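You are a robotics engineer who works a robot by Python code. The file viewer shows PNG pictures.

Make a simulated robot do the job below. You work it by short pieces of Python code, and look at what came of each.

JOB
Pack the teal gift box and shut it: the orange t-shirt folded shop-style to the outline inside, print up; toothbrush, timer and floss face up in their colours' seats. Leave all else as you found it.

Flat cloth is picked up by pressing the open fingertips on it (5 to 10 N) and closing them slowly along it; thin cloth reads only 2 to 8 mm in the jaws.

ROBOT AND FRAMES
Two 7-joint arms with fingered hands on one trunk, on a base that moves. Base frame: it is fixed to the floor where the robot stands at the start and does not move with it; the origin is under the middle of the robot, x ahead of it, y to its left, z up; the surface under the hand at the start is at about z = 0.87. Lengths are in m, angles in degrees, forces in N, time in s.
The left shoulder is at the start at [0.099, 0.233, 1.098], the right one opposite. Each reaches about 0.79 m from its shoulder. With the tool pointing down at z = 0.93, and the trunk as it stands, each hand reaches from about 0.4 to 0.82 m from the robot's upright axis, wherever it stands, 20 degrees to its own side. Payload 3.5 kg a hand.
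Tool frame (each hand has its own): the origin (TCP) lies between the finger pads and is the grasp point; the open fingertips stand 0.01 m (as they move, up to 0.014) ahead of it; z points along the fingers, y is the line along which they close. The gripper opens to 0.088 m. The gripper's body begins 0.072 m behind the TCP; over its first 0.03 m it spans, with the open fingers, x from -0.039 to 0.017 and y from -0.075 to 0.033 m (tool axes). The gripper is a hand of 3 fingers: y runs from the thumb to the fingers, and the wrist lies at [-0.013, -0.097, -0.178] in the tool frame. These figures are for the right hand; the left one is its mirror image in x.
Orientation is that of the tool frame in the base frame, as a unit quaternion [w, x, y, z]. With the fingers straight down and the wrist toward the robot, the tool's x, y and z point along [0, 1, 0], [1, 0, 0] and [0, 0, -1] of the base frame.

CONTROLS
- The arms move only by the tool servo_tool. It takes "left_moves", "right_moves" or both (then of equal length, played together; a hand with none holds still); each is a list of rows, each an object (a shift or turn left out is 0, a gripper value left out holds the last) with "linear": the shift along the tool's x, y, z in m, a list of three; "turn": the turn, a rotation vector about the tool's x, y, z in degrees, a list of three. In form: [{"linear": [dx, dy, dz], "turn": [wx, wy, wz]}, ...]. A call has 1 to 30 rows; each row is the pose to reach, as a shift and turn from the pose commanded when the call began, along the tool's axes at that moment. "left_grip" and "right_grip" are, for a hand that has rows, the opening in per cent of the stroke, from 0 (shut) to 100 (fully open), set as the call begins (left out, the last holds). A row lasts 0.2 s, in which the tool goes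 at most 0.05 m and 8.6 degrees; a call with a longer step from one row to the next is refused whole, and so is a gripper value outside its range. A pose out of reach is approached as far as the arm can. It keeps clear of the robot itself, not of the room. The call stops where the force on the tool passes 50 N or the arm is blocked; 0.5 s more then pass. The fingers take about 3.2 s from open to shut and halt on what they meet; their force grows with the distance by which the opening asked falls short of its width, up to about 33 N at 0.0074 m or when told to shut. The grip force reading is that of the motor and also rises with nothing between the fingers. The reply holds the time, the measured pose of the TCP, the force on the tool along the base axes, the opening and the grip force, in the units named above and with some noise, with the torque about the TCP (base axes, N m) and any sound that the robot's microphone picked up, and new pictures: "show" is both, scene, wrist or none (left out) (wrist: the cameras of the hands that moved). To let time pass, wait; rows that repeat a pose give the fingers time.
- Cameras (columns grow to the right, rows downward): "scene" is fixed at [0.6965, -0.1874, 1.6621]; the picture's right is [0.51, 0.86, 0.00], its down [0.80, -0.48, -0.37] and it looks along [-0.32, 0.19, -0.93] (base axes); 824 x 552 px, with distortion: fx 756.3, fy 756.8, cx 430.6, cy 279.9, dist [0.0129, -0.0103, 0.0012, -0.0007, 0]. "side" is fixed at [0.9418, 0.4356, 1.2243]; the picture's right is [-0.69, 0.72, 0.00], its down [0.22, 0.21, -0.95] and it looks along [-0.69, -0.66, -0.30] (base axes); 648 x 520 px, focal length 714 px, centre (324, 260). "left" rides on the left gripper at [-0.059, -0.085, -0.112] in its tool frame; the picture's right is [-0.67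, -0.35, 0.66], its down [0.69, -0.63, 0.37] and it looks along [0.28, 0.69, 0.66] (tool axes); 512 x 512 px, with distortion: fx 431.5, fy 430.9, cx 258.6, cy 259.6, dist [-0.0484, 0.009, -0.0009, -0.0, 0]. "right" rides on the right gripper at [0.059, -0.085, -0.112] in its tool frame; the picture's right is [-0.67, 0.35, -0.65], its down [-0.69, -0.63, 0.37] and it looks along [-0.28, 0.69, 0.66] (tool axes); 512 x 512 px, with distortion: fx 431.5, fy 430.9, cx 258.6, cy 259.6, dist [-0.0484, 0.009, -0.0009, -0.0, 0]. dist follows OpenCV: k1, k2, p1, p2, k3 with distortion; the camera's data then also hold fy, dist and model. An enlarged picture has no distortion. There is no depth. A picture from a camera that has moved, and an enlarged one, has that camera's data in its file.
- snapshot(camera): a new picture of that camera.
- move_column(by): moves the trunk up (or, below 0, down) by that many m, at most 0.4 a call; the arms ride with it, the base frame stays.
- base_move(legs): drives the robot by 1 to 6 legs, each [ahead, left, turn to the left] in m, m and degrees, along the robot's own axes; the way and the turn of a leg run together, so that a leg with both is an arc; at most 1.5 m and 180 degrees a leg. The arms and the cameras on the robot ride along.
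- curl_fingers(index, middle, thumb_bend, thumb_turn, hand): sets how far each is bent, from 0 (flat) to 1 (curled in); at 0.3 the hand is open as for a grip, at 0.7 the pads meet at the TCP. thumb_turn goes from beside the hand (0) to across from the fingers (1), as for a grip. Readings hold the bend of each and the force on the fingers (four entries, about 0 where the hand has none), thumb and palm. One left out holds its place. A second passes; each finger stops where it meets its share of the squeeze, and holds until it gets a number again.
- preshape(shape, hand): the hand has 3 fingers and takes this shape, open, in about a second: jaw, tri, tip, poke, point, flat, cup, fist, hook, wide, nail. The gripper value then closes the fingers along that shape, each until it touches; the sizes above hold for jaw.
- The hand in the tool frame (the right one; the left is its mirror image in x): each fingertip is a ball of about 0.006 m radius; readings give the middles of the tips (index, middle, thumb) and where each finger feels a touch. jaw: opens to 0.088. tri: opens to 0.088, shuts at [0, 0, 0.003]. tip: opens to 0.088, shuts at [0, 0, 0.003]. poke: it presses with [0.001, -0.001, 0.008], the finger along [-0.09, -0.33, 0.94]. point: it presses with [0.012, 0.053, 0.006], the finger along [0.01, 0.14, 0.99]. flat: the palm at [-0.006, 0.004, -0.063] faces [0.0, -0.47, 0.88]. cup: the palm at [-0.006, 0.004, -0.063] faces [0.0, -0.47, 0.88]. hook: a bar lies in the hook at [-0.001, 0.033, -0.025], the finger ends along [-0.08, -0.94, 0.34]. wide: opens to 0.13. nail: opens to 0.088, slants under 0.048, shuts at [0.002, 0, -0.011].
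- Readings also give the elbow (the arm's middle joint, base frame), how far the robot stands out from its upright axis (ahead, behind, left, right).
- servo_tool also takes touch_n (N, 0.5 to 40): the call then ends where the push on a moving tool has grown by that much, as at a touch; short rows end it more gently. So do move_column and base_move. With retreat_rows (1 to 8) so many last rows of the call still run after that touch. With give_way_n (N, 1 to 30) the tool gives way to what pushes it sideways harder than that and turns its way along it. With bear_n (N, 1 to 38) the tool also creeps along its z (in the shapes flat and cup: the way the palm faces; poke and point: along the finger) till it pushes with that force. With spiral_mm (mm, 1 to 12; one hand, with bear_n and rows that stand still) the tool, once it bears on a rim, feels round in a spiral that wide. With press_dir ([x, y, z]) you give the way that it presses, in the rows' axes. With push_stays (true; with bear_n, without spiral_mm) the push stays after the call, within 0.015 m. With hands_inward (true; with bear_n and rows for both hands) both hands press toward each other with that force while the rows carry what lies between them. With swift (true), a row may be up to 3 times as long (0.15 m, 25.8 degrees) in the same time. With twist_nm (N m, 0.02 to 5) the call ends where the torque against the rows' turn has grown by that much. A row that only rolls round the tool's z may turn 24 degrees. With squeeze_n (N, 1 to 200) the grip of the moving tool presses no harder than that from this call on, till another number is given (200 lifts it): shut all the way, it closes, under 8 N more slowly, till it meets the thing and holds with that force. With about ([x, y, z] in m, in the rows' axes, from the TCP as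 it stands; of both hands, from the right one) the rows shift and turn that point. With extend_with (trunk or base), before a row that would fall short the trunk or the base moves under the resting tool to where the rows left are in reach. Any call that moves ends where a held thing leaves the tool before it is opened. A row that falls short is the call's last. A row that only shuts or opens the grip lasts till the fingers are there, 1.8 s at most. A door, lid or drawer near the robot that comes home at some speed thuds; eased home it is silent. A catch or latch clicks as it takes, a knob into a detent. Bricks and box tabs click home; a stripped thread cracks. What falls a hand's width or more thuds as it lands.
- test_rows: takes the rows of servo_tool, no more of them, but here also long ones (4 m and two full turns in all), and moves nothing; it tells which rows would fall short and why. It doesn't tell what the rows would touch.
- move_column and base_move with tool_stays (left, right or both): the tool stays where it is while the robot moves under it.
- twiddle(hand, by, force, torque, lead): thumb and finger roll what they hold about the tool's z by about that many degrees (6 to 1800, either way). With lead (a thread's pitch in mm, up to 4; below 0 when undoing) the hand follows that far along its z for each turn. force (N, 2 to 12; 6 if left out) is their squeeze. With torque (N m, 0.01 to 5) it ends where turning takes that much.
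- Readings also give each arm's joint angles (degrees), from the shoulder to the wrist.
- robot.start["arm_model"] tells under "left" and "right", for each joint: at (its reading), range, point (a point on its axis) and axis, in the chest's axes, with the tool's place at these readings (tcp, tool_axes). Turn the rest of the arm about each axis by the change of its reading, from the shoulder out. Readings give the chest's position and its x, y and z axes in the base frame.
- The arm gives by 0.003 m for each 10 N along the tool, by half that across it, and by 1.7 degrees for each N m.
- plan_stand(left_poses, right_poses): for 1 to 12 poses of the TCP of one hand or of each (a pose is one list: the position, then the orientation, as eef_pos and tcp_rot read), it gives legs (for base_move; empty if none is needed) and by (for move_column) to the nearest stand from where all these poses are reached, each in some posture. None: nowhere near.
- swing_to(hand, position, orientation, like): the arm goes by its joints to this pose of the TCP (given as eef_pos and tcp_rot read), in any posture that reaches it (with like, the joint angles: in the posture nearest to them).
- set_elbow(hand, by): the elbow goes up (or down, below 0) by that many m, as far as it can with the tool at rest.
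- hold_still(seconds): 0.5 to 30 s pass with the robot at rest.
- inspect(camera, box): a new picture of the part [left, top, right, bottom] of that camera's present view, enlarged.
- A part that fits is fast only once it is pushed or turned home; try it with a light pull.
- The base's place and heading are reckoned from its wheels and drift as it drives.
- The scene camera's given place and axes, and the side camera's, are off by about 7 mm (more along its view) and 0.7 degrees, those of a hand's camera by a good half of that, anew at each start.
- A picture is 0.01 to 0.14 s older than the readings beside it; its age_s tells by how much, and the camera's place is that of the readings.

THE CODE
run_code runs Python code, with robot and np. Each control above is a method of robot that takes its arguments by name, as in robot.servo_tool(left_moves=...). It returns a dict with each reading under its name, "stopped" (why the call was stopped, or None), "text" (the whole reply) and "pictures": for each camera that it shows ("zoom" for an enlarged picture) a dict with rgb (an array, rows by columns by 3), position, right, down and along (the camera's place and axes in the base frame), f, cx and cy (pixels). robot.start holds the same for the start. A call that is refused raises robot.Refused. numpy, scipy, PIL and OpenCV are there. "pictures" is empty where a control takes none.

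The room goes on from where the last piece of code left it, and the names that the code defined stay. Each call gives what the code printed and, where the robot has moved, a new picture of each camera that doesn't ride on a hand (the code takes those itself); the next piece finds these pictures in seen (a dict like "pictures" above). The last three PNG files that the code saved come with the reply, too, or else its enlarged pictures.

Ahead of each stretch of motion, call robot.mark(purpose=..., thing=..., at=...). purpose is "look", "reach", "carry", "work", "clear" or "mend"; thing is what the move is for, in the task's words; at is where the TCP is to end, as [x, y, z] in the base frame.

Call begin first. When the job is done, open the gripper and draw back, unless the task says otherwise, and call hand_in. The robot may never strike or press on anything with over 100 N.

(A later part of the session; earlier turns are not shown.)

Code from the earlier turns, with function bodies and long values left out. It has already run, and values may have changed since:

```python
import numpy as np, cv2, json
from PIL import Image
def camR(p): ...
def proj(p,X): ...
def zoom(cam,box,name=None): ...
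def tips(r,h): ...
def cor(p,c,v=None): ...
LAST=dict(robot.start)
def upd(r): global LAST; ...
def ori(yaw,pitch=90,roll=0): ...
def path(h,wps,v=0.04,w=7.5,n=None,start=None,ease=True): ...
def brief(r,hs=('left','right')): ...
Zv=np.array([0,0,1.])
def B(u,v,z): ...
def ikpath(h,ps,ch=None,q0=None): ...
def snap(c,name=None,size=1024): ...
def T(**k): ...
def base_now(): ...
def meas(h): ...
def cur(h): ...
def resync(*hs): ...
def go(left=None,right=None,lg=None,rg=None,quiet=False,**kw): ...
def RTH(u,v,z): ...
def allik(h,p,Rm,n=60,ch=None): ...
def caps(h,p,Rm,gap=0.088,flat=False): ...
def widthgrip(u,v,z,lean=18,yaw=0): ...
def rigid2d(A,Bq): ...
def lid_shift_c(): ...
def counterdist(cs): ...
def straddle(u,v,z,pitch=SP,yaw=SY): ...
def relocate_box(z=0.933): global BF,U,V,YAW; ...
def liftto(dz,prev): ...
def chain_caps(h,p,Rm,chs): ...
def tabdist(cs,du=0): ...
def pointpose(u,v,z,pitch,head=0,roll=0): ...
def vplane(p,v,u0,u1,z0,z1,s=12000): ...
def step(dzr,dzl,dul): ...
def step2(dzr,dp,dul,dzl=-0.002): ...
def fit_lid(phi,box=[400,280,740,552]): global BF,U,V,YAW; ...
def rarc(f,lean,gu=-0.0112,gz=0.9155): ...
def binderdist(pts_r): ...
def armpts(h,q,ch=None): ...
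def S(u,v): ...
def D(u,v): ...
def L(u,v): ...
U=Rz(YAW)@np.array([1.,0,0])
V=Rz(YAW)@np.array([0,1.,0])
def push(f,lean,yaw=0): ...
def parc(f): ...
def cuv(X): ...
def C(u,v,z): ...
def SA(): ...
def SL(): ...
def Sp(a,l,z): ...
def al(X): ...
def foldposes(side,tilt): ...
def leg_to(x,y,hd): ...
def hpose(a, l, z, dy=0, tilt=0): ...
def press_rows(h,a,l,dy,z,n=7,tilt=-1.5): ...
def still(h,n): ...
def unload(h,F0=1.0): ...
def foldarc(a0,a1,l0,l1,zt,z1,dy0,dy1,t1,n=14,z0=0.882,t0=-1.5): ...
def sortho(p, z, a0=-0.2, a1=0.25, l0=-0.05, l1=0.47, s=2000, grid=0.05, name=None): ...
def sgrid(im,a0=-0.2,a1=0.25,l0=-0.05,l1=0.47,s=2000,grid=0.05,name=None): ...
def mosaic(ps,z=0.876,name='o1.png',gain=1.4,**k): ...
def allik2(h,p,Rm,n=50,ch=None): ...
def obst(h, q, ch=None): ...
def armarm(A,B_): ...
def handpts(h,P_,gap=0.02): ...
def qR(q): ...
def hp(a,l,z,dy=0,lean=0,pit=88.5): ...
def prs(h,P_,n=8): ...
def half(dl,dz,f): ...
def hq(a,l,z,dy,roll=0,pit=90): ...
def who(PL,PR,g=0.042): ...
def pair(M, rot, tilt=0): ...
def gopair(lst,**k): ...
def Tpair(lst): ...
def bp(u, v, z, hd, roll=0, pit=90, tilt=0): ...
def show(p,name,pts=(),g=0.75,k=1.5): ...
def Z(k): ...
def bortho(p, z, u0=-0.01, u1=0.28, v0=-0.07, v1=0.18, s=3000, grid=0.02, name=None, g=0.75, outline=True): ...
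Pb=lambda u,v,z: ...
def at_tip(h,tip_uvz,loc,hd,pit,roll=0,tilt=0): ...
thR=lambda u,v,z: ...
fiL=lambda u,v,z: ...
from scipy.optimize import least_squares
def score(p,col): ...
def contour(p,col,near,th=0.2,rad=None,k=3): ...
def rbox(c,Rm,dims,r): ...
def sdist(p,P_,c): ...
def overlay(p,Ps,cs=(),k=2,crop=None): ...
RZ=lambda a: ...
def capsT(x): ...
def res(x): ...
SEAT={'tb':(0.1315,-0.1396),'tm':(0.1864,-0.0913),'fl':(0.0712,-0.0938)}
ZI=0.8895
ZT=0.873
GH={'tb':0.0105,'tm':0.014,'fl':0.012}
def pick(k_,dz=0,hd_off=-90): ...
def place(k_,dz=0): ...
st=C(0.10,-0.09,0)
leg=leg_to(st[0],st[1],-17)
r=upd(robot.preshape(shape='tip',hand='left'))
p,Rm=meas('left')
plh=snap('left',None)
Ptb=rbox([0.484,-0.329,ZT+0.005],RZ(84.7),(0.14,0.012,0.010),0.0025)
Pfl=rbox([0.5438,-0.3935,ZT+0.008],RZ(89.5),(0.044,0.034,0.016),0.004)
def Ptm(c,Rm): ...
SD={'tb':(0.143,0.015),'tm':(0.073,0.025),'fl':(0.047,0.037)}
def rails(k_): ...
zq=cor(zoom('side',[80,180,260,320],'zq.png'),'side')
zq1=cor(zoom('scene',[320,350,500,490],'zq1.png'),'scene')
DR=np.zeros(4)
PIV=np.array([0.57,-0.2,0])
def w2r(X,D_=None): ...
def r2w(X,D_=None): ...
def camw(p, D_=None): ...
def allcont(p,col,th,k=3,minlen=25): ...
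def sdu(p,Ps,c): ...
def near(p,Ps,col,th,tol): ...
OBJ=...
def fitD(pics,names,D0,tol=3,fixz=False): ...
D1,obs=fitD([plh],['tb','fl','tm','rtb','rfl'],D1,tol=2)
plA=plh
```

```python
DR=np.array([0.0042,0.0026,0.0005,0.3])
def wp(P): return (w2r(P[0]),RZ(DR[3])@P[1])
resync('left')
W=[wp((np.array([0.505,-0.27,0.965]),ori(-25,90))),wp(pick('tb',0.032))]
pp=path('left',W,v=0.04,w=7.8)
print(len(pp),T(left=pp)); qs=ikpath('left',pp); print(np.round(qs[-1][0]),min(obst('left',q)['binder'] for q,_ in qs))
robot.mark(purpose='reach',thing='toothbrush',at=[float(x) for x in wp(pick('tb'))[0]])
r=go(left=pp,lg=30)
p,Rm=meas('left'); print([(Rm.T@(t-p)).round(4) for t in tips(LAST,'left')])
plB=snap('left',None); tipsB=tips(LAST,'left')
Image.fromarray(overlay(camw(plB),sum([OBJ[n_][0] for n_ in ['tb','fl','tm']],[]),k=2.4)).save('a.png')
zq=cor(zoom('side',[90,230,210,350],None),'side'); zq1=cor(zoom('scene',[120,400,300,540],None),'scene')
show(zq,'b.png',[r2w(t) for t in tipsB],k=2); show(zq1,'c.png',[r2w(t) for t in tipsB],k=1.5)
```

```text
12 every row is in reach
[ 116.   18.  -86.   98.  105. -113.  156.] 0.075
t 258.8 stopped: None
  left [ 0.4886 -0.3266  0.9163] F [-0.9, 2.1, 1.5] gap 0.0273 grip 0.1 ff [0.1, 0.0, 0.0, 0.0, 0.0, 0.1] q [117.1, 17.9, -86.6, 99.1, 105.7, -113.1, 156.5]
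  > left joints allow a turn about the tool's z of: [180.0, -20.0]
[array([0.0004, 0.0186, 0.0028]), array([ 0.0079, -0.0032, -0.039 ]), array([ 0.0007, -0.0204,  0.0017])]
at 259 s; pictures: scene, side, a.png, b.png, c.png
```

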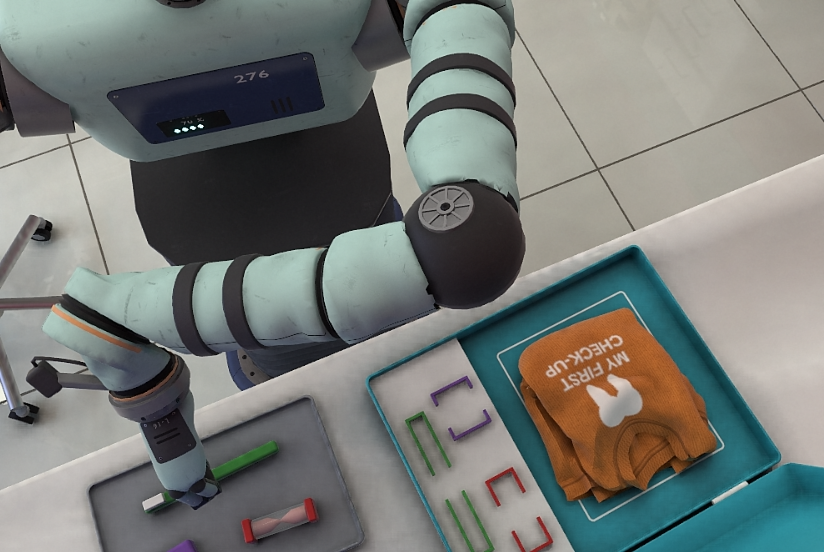

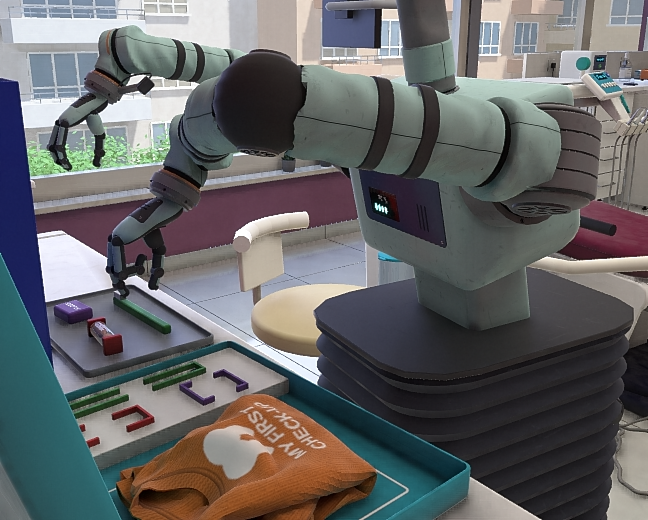

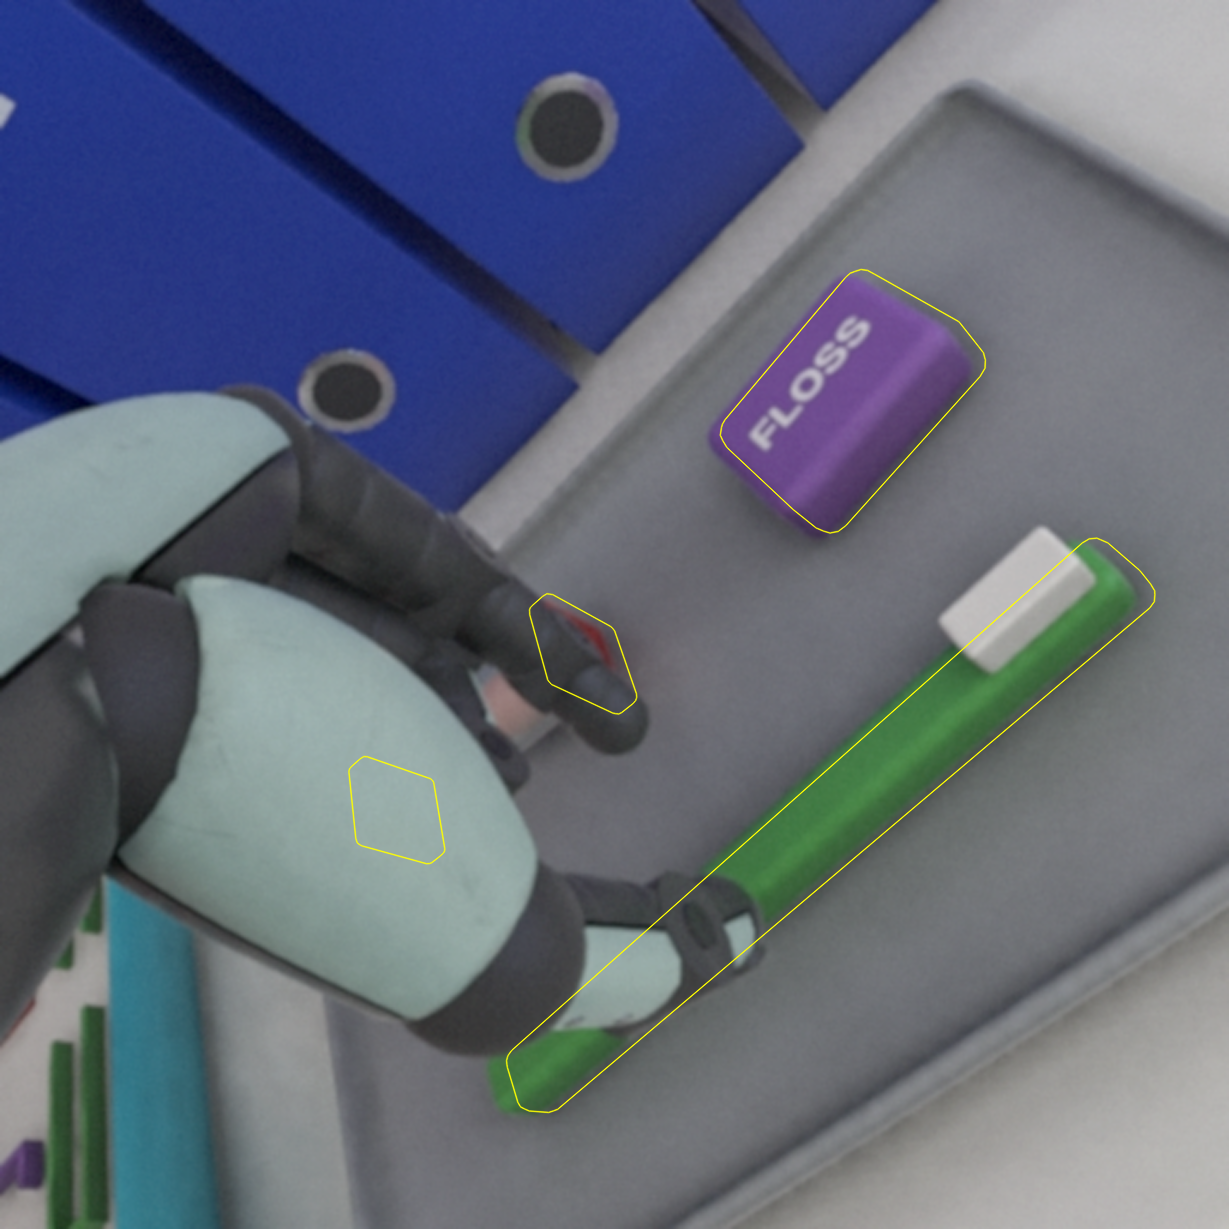

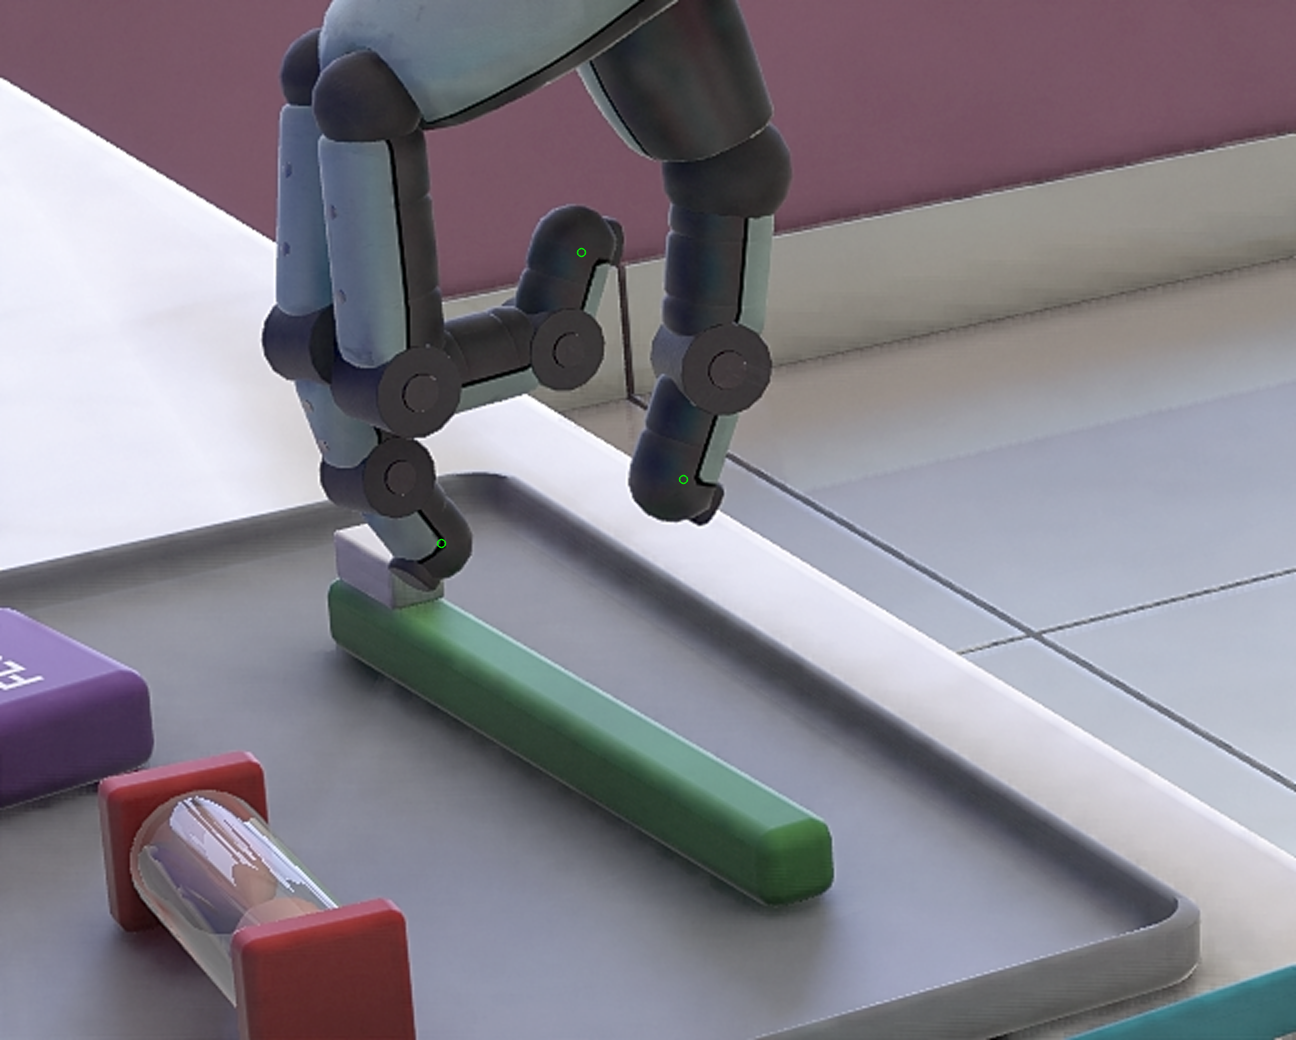

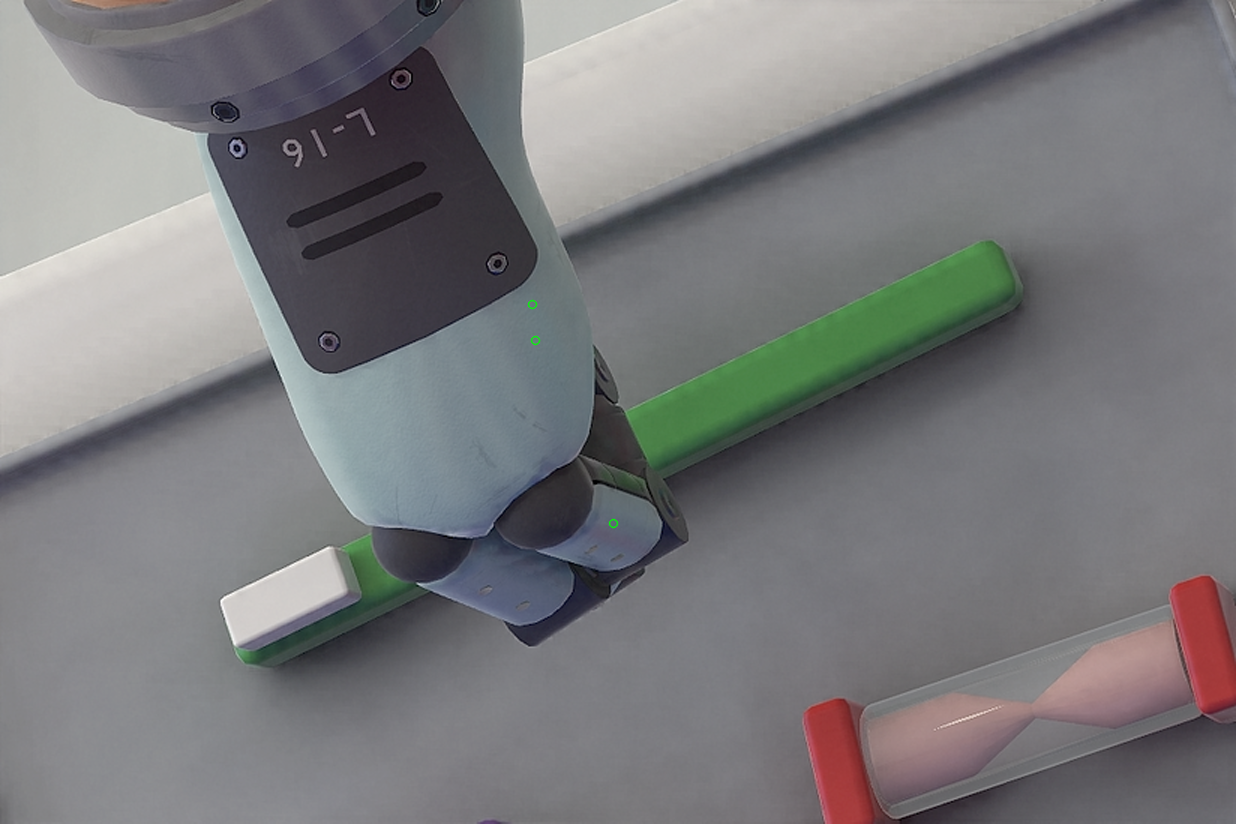

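```python
pB,RB=meas('left'); Rct=camR(plB)@RB; pct=RB.T@(plB['position']-pB)
def toolof(p): Rm=camR(p).T@Rct; return p['position']-Rm@pct,Rm
pA,RA=toolof(plA); print(pA)
tipsA=[pA+RA@np.array(t) for t in ([-0.0011,0.0454,0.0034],[0.0071,-0.0037,-0.035],[0.0002,-0.0498,0.0006])]
zqA=cor(zoom('side',[80,180,260,320],None),'side'); zq1A=cor(zoom('scene',[320,350,500,490],None),'scene'); zqB=zq
z24=Z(2.4)
FIX=[(zqA,Z(2)(450,703),tipsA[0]),(zqA,Z(2)(643,517),tipsA[1]),(zqA,Z(2)(942,825),tipsA[2]),(zq1A,Z(1.5)(386,612),tipsA[0]),(zqB,Z(2)(436,543),tipsB[0]),(zqB,Z(2)(573,246),tipsB[1]),(zqB,Z(2)(671,479),tipsB[2])]
HAND=[(plA,z24(561,607),tipsA[0]),(plB,z24(612,717),tipsB[0])]
def perp(p,uv,X):
    return (proj(p,X)[0]-np.array(uv))*((X-p['position'])@p['along'])/p['f']*1000
for p_,uv,X in HAND: print('hand tip',perp(p_,uv,X).round(2))
D2,obsB=fitD([plB],['tb','fl','rtb'],DR,tol=4)
D2,obsB=fitD([plB],['tb','fl','rtb'],D2,tol=2)
OBS=obs+obsB
def joint(OBS,D0,m0=np.zeros(6)):
    def res(x):
        D_=x[:4]; m=x[4:10]
        r_=[0.35*(sdu(camw(cor(p,'left',m),D_),OBJ[n_][0],c)-x[10+i]) for i,(p,n_,c) in enumerate(OBS)]
        r_+=[perp(p,uv,r2w(X,D_))*0.8 for p,uv,X in FIX]+[perp(cor(p,'left',m),uv,X)*1.2 for p,uv,X in HAND]
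        return np.concatenate(r_+[x[10:]*0.6,m[:3]*200,m[3:]*100,[x[2]*500]])
    o=least_squares(res,np.r_[D0,m0,np.zeros(len(OBS))],loss='soft_l1',f_scale=0.3,x_scale=[1e-3]*3+[.3]+[1e-3]*3+[3e-3]*3+[.3]*len(OBS))
    x=o.x; print('D',x[:4].round(4),'m',x[4:10].round(4),'b',x[10:].round(2),np.median(abs(o.fun))/0.35)
    print([perp(p,uv,r2w(X,x[:4])).round(1).tolist() for p,uv,X in FIX],[perp(cor(p,'left',x[4:10]),uv,X).round(1).tolist() for p,uv,X in HAND]); return x[:4],x[4:10]
D3,M3=joint(OBS,DR)
```

```text
[ 0.5638 -0.1342  0.99  ]
hand tip [1.49 0.41]
hand tip [0.37 0.48]
[ 0.0057  0.0048  0.001   0.2207  0.6184  0.2638 -0.516 ] 0.159 [('tb', 235), ('fl', 131), ('rtb', 188)]
[ 0.0057  0.0048  0.001   0.2174  0.6249  0.2637 -0.5114] 0.152 [('tb', 216), ('fl', 131), ('rtb', 184)]
D [0.0043 0.0037 0.0007 0.057 ] m [ 0.0015  0.0011 -0.0009 -0.004  -0.0002 -0.0033] b [ 0.5  -0.04 -0.33 -0.38 -0.16  0.51  0.25 -0.51] 0.1637769838571449
[[0.0, 0.9], [-1.2, 0.2], [-0.5, -1.4], [-0.9, -1.0], [-0.4, -0.0], [-0.0, 0.8], [0.6, -0.1]] [[-0.0, 0.1], [-1.1, -0.1]]
at 259 s; pictures: 720_zoom.png, 721_zoom.png
```

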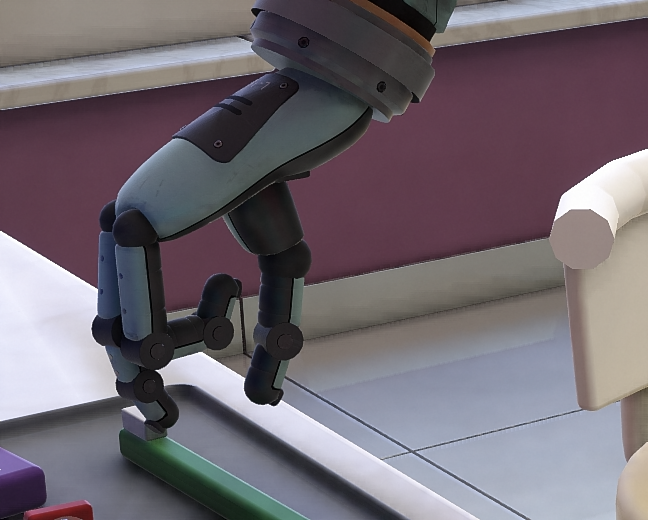

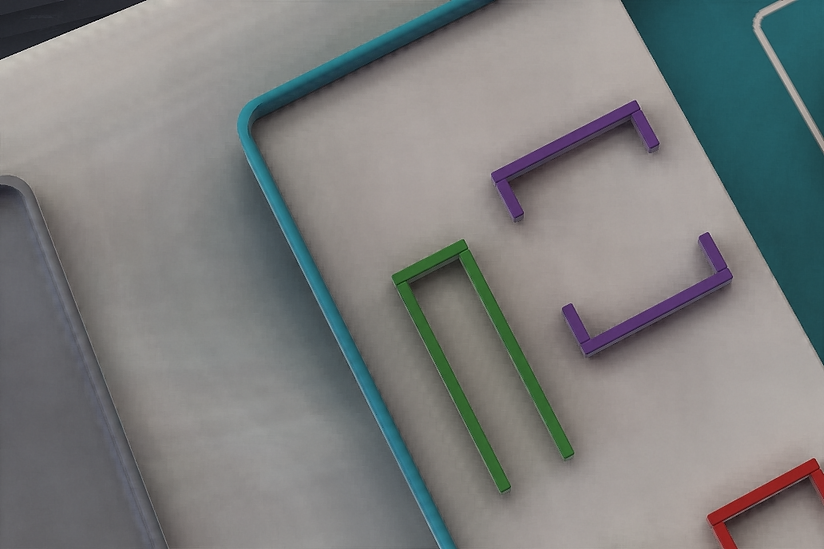

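```python
DR=D3.copy(); ML=M3.copy()
def lsnap(): return cor(snap('left',None),'left',ML)
P=wp(pick('tb')); P=(P[0]+P[1]@np.array([0,0.0006,0]),P[1])
r=go(left=path('left',[(P[0]+[0,0,0.014],P[1]),P],v=0.009),lg=24)
print(r2w(meas('left')[0]),[r2w(t).round(4) for t in tips(LAST,'left')])
plh=lsnap()
Image.fromarray(overlay(camw(plh),sum([OBJ[n_][0] for n_ in ['tb','fl']],[]),k=2.4)).save('a.png')
zq=cor(zoom('side',[90,250,210,350],None),'side')
show(zq,'b.png',[r2w(t) for t in tips(LAST,'left')],k=2)
```

```text
t 260.8 stopped: None
  left [ 0.4889 -0.3247  0.8841] F [1.2, 1.3, 1.5] gap 0.0213 grip 0.0 ff [0.5, 0.1, 0.1, 0.0, 0.2, 0.0] q [114.0, 16.5, -89.0, 99.3, 101.1, -111.1, 157.5]
  > left_touch: [[-0.0024, 0.0173, 0.0093], -, -]
  > left joints allow a turn about the tool's z of: [190.0, -20.0]
[ 0.4844 -0.3284  0.8834] [array([ 0.5006, -0.33  ,  0.8805]), array([ 0.4818, -0.3204,  0.9224]), array([ 0.4677, -0.3265,  0.8809])]
at 261 s; pictures: scene, side, a.png, b.png
```

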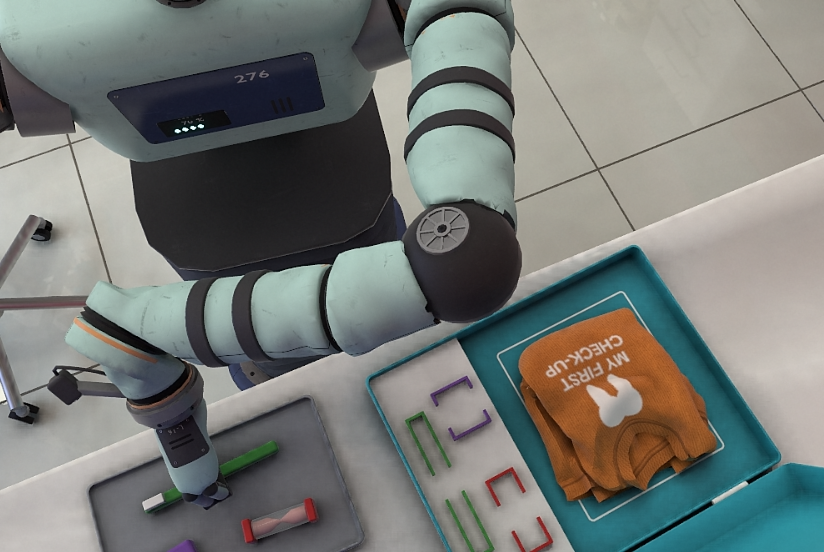

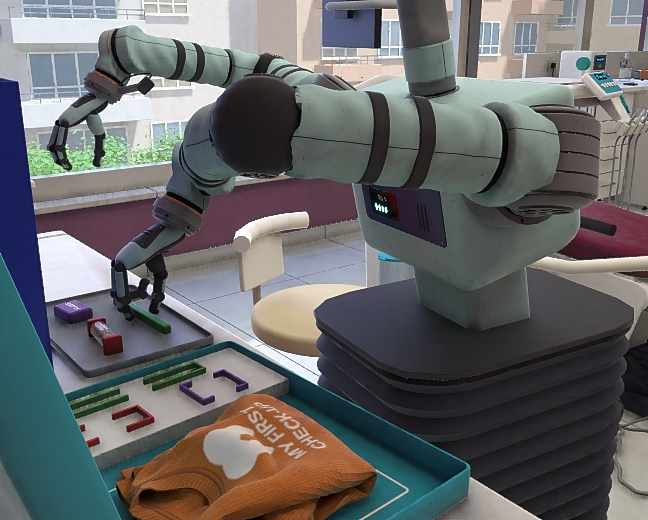

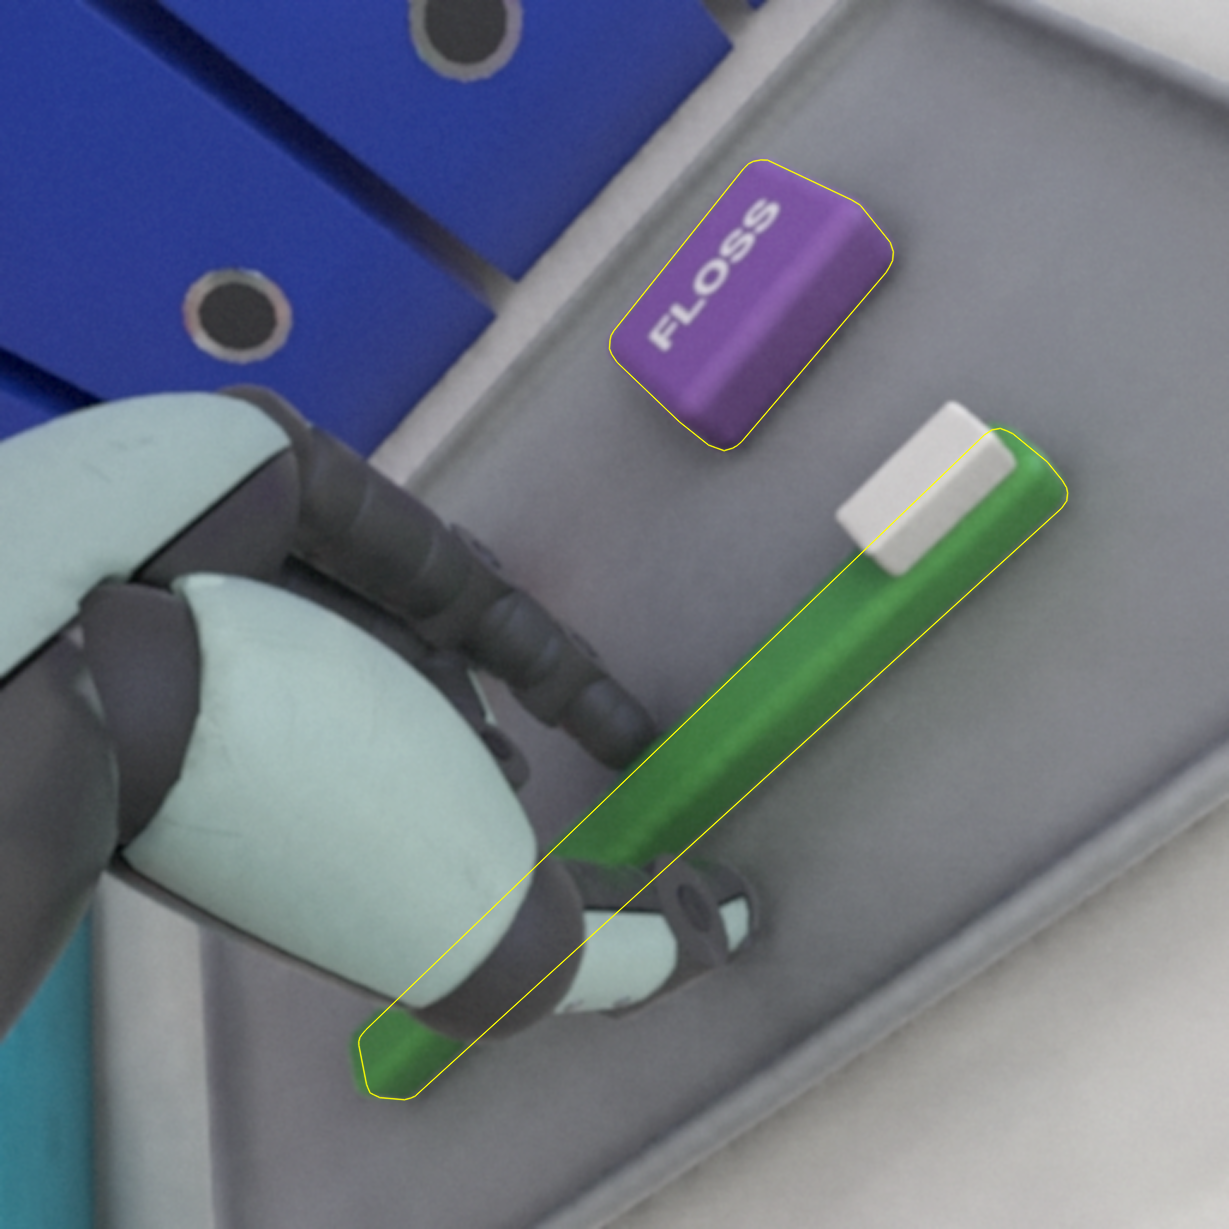

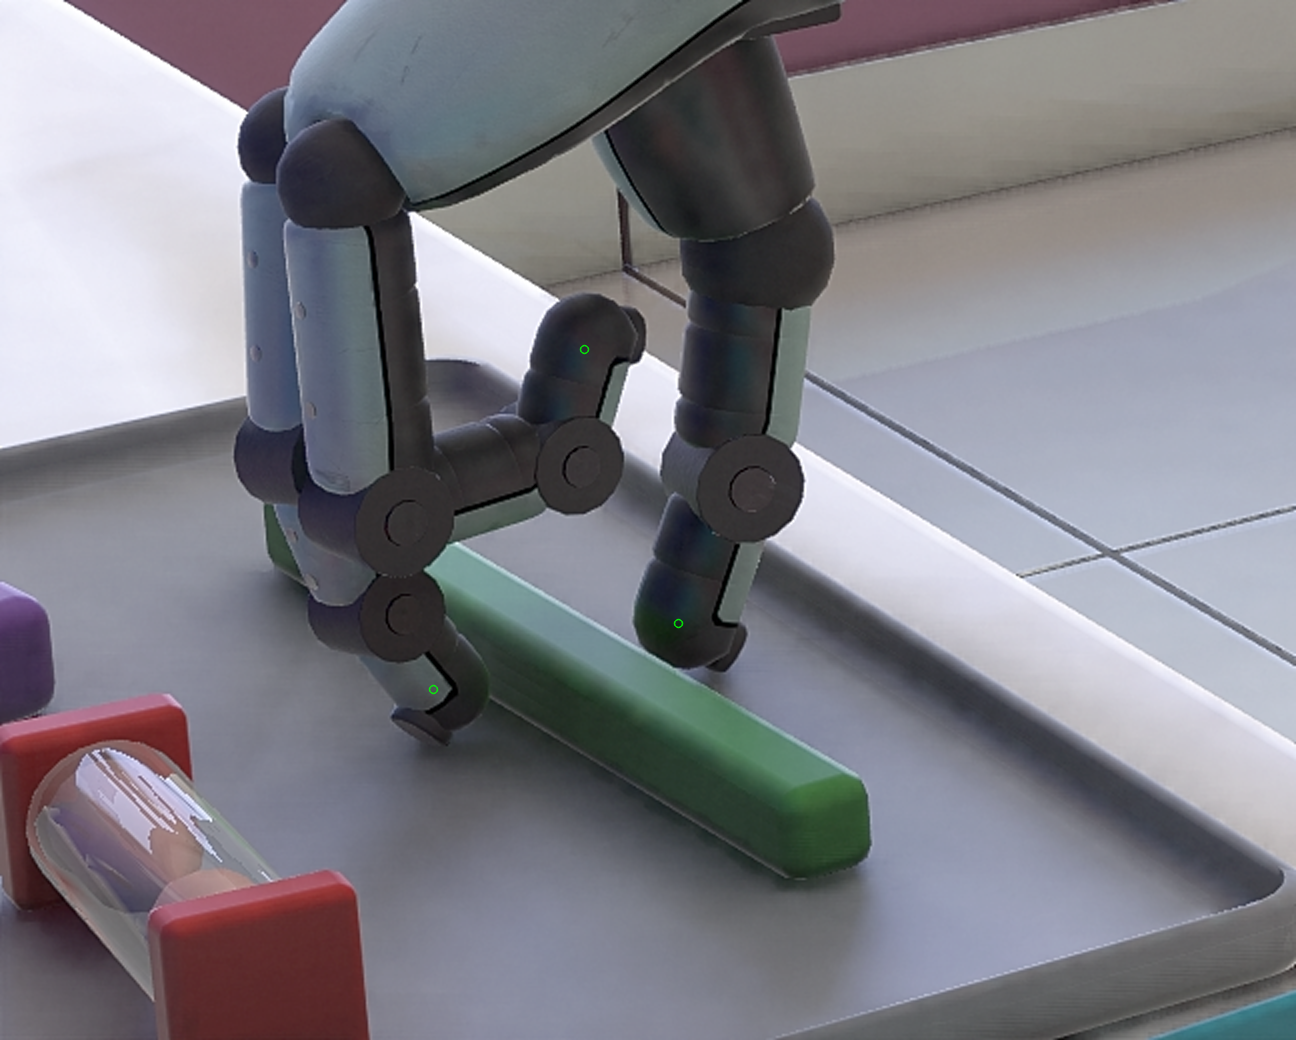

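```python
r=go(left=still('left',1),lg=0,squeeze_n=8)
print([r2w(t).round(4) for t in tips(LAST,'left')])
plh=lsnap()
Image.fromarray(overlay(camw(plh),sum([OBJ[n_][0] for n_ in ['tb','fl']],[]),k=2.4)).save('a.png')
zq=cor(zoom('side',[90,250,210,350],None),'side')
Image.fromarray(overlay(zq,[Ptb],k=2)).save('b.png')
zq1=cor(zoom('scene',[120,400,300,540],None),'scene')
Image.fromarray(overlay(zq1,[Ptb],k=1.5)).save('c.png')
```

```text
t 262.3 stopped: None
  left [ 0.4888 -0.3246  0.8841] F [1.4, 1.6, 1.9] gap 0.0088 grip 8.0 ff [7.8, 0.0, 0.1, 0.0, 7.0, 0.0] q [114.0, 16.5, -89.0, 99.3, 101.2, -111.1, 157.5]
  > left_touch: [[-0.001, 0.0056, 0.0039], -, [0.0003, -0.0063, 0.0022]]
  > left joints allow a turn about the tool's z of: [190.0, -20.0]
[array([ 0.4928, -0.3301,  0.8806]), array([ 0.4816, -0.3224,  0.9273]), array([ 0.4738, -0.3272,  0.8808])]
at 262 s; pictures: scene, side, a.png, b.png, c.png
```

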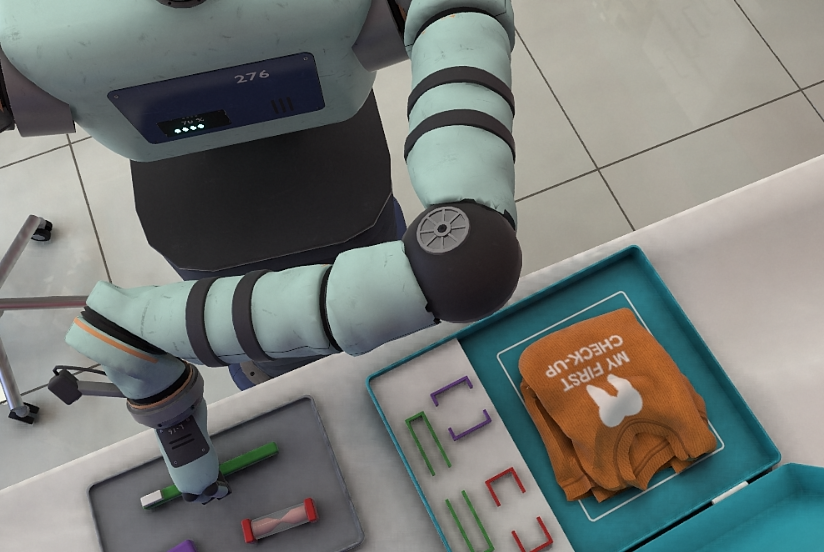

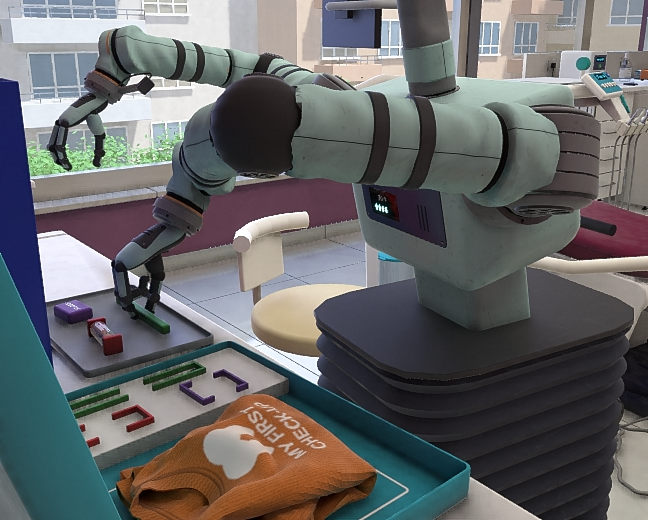

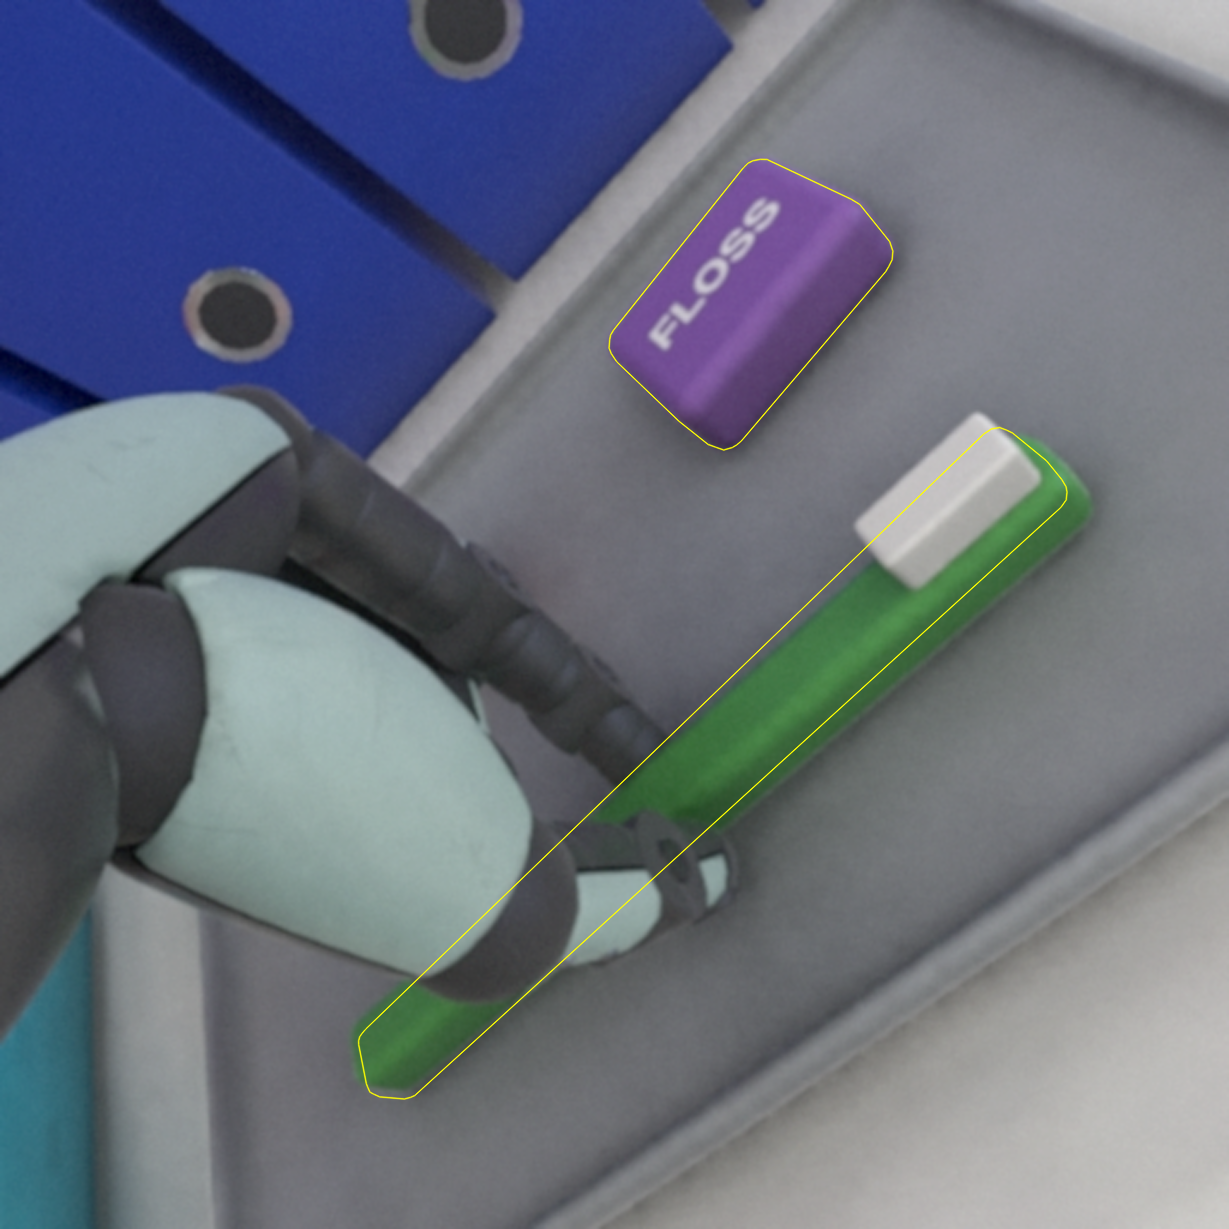

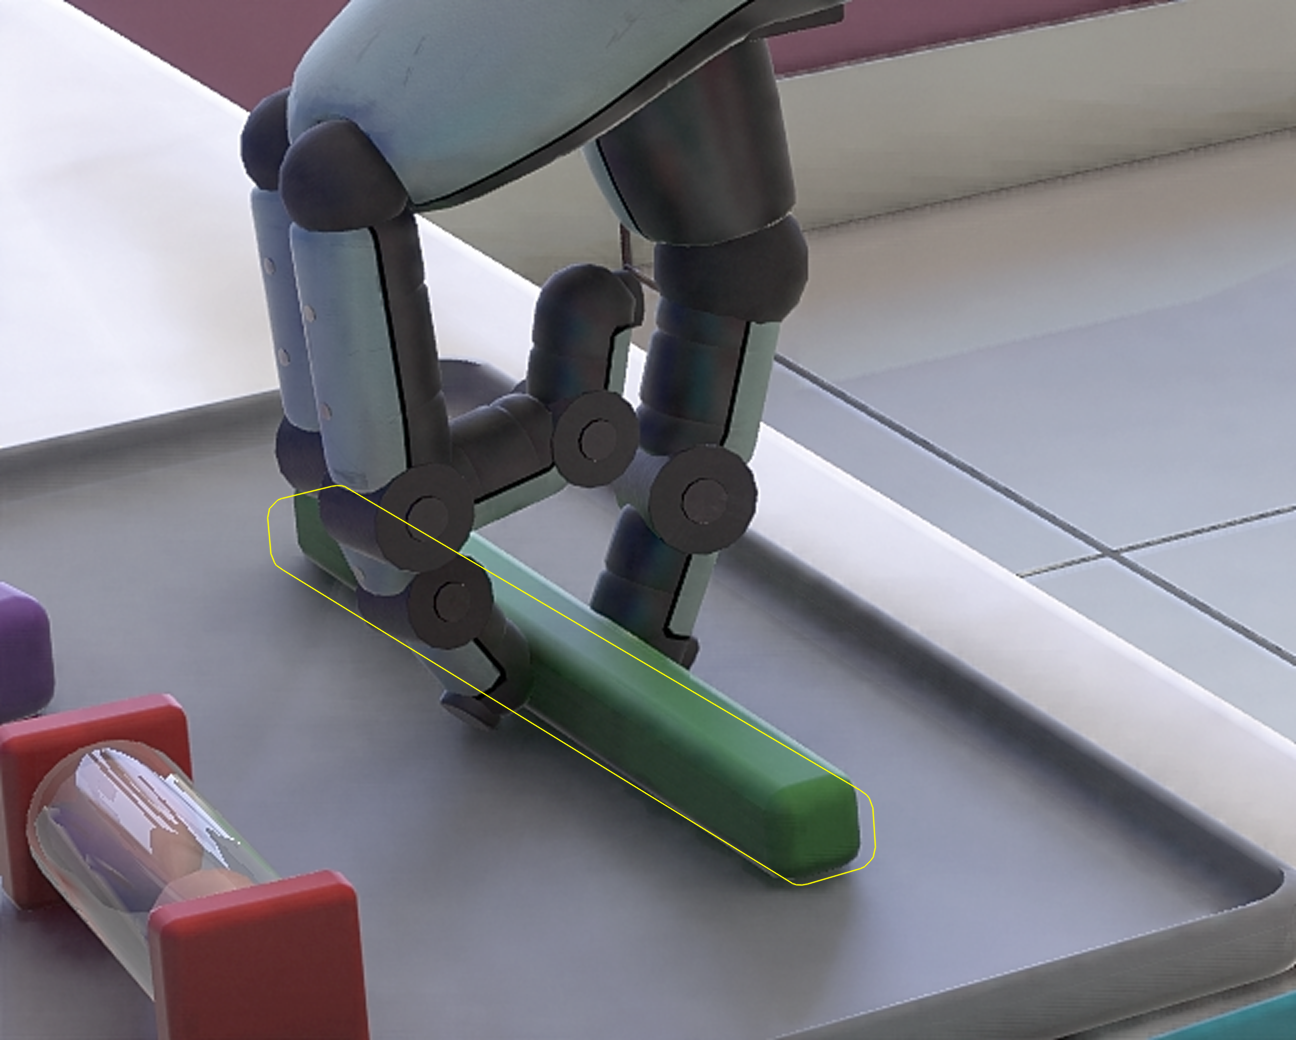

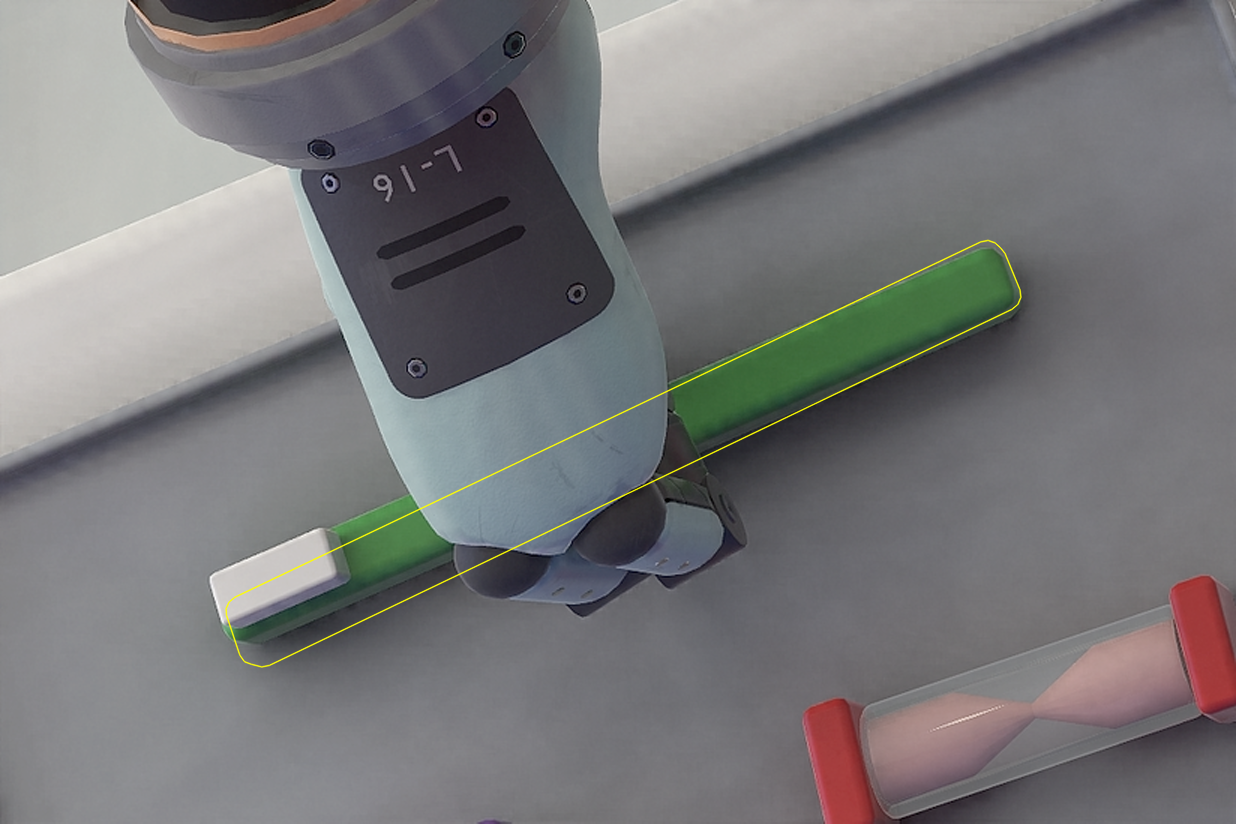

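```python
def carry(k_,dyaw=0,dz=0.016,top=0.94):
    p,Rm=cur('left'); Pe=wp(bp(*SEAT[k_],ZI+GH[k_]+dz,-94.2+dyaw,0,90)); h0=np.degrees(np.arctan2(Rm[1,1],Rm[0,1])); h1=-94.2+dyaw
    W=[(p+[0,0,0.018],Rm)]
    for t,z,a in ((0.1,top-0.012,0.1),(0.35,top,0.36),(0.65,top+0.003,0.68),(0.92,top-0.003,0.95)):
        X=p*(1-t)+Pe[0]*t; X[2]=z; W.append((X,ori(h0*(1-a)+h1*a,90)))
    return W+[Pe]
W=carry('tb',2.0); pp=path('left',W,v=0.03,w=7.0)
qs=ikpath('left',pp); print(len(pp),T(left=pp),[obst('left',q)['binder'] for q,_ in qs])
print(min(binderdist([(p+Rm[:,0]*s,0.006) for s in (-.07,0,.07)]) for p,Rm in pp))
robot.mark(purpose='carry',thing='toothbrush',at=[float(x) for x in wp(place('tb'))[0]])
r=go(left=pp)
plh=lsnap(); zq=cor(zoom('side',[60,320,260,460],None),'side'); zq1=cor(zoom('scene',[370,390,560,552],None),'scene')
Image.fromarray(overlay(camw(plh),rails('tb')+rails('fl'),k=2.4)).save('a.png')
Image.fromarray(overlay(zq,rails('tb'),k=2)).save('b.png')
Image.fromarray(overlay(zq1,rails('tb'),k=1.5)).save('c.png')
```

```text
15 every row is in reach [0.101, 0.094, 0.085, 0.078, 0.071, 0.065, 0.06, 0.055, 0.05, 0.045, 0.042, 0.038, 0.035, 0.035, 0.037]
0.039
t 265.9 stopped: None
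  left [ 0.6193 -0.1253  0.9168] F [-0.8, 0.3, 1.1] gap 0.0088 grip 8.2 ff [6.8, 0.1, 0.0, 0.0, 6.9, 0.0] q [75.1, 64.2, -51.7, 104.9, 119.9, -73.8, -0.8]
  > left_touch: [[-0.0012, 0.0063, 0.0026], -, [-0.0022, -0.006, 0.0029]]
  > left joints allow a turn about the tool's z of: [70.0, -120.0]
at 266 s; pictures: scene, side, a.png, b.png, c.png
```

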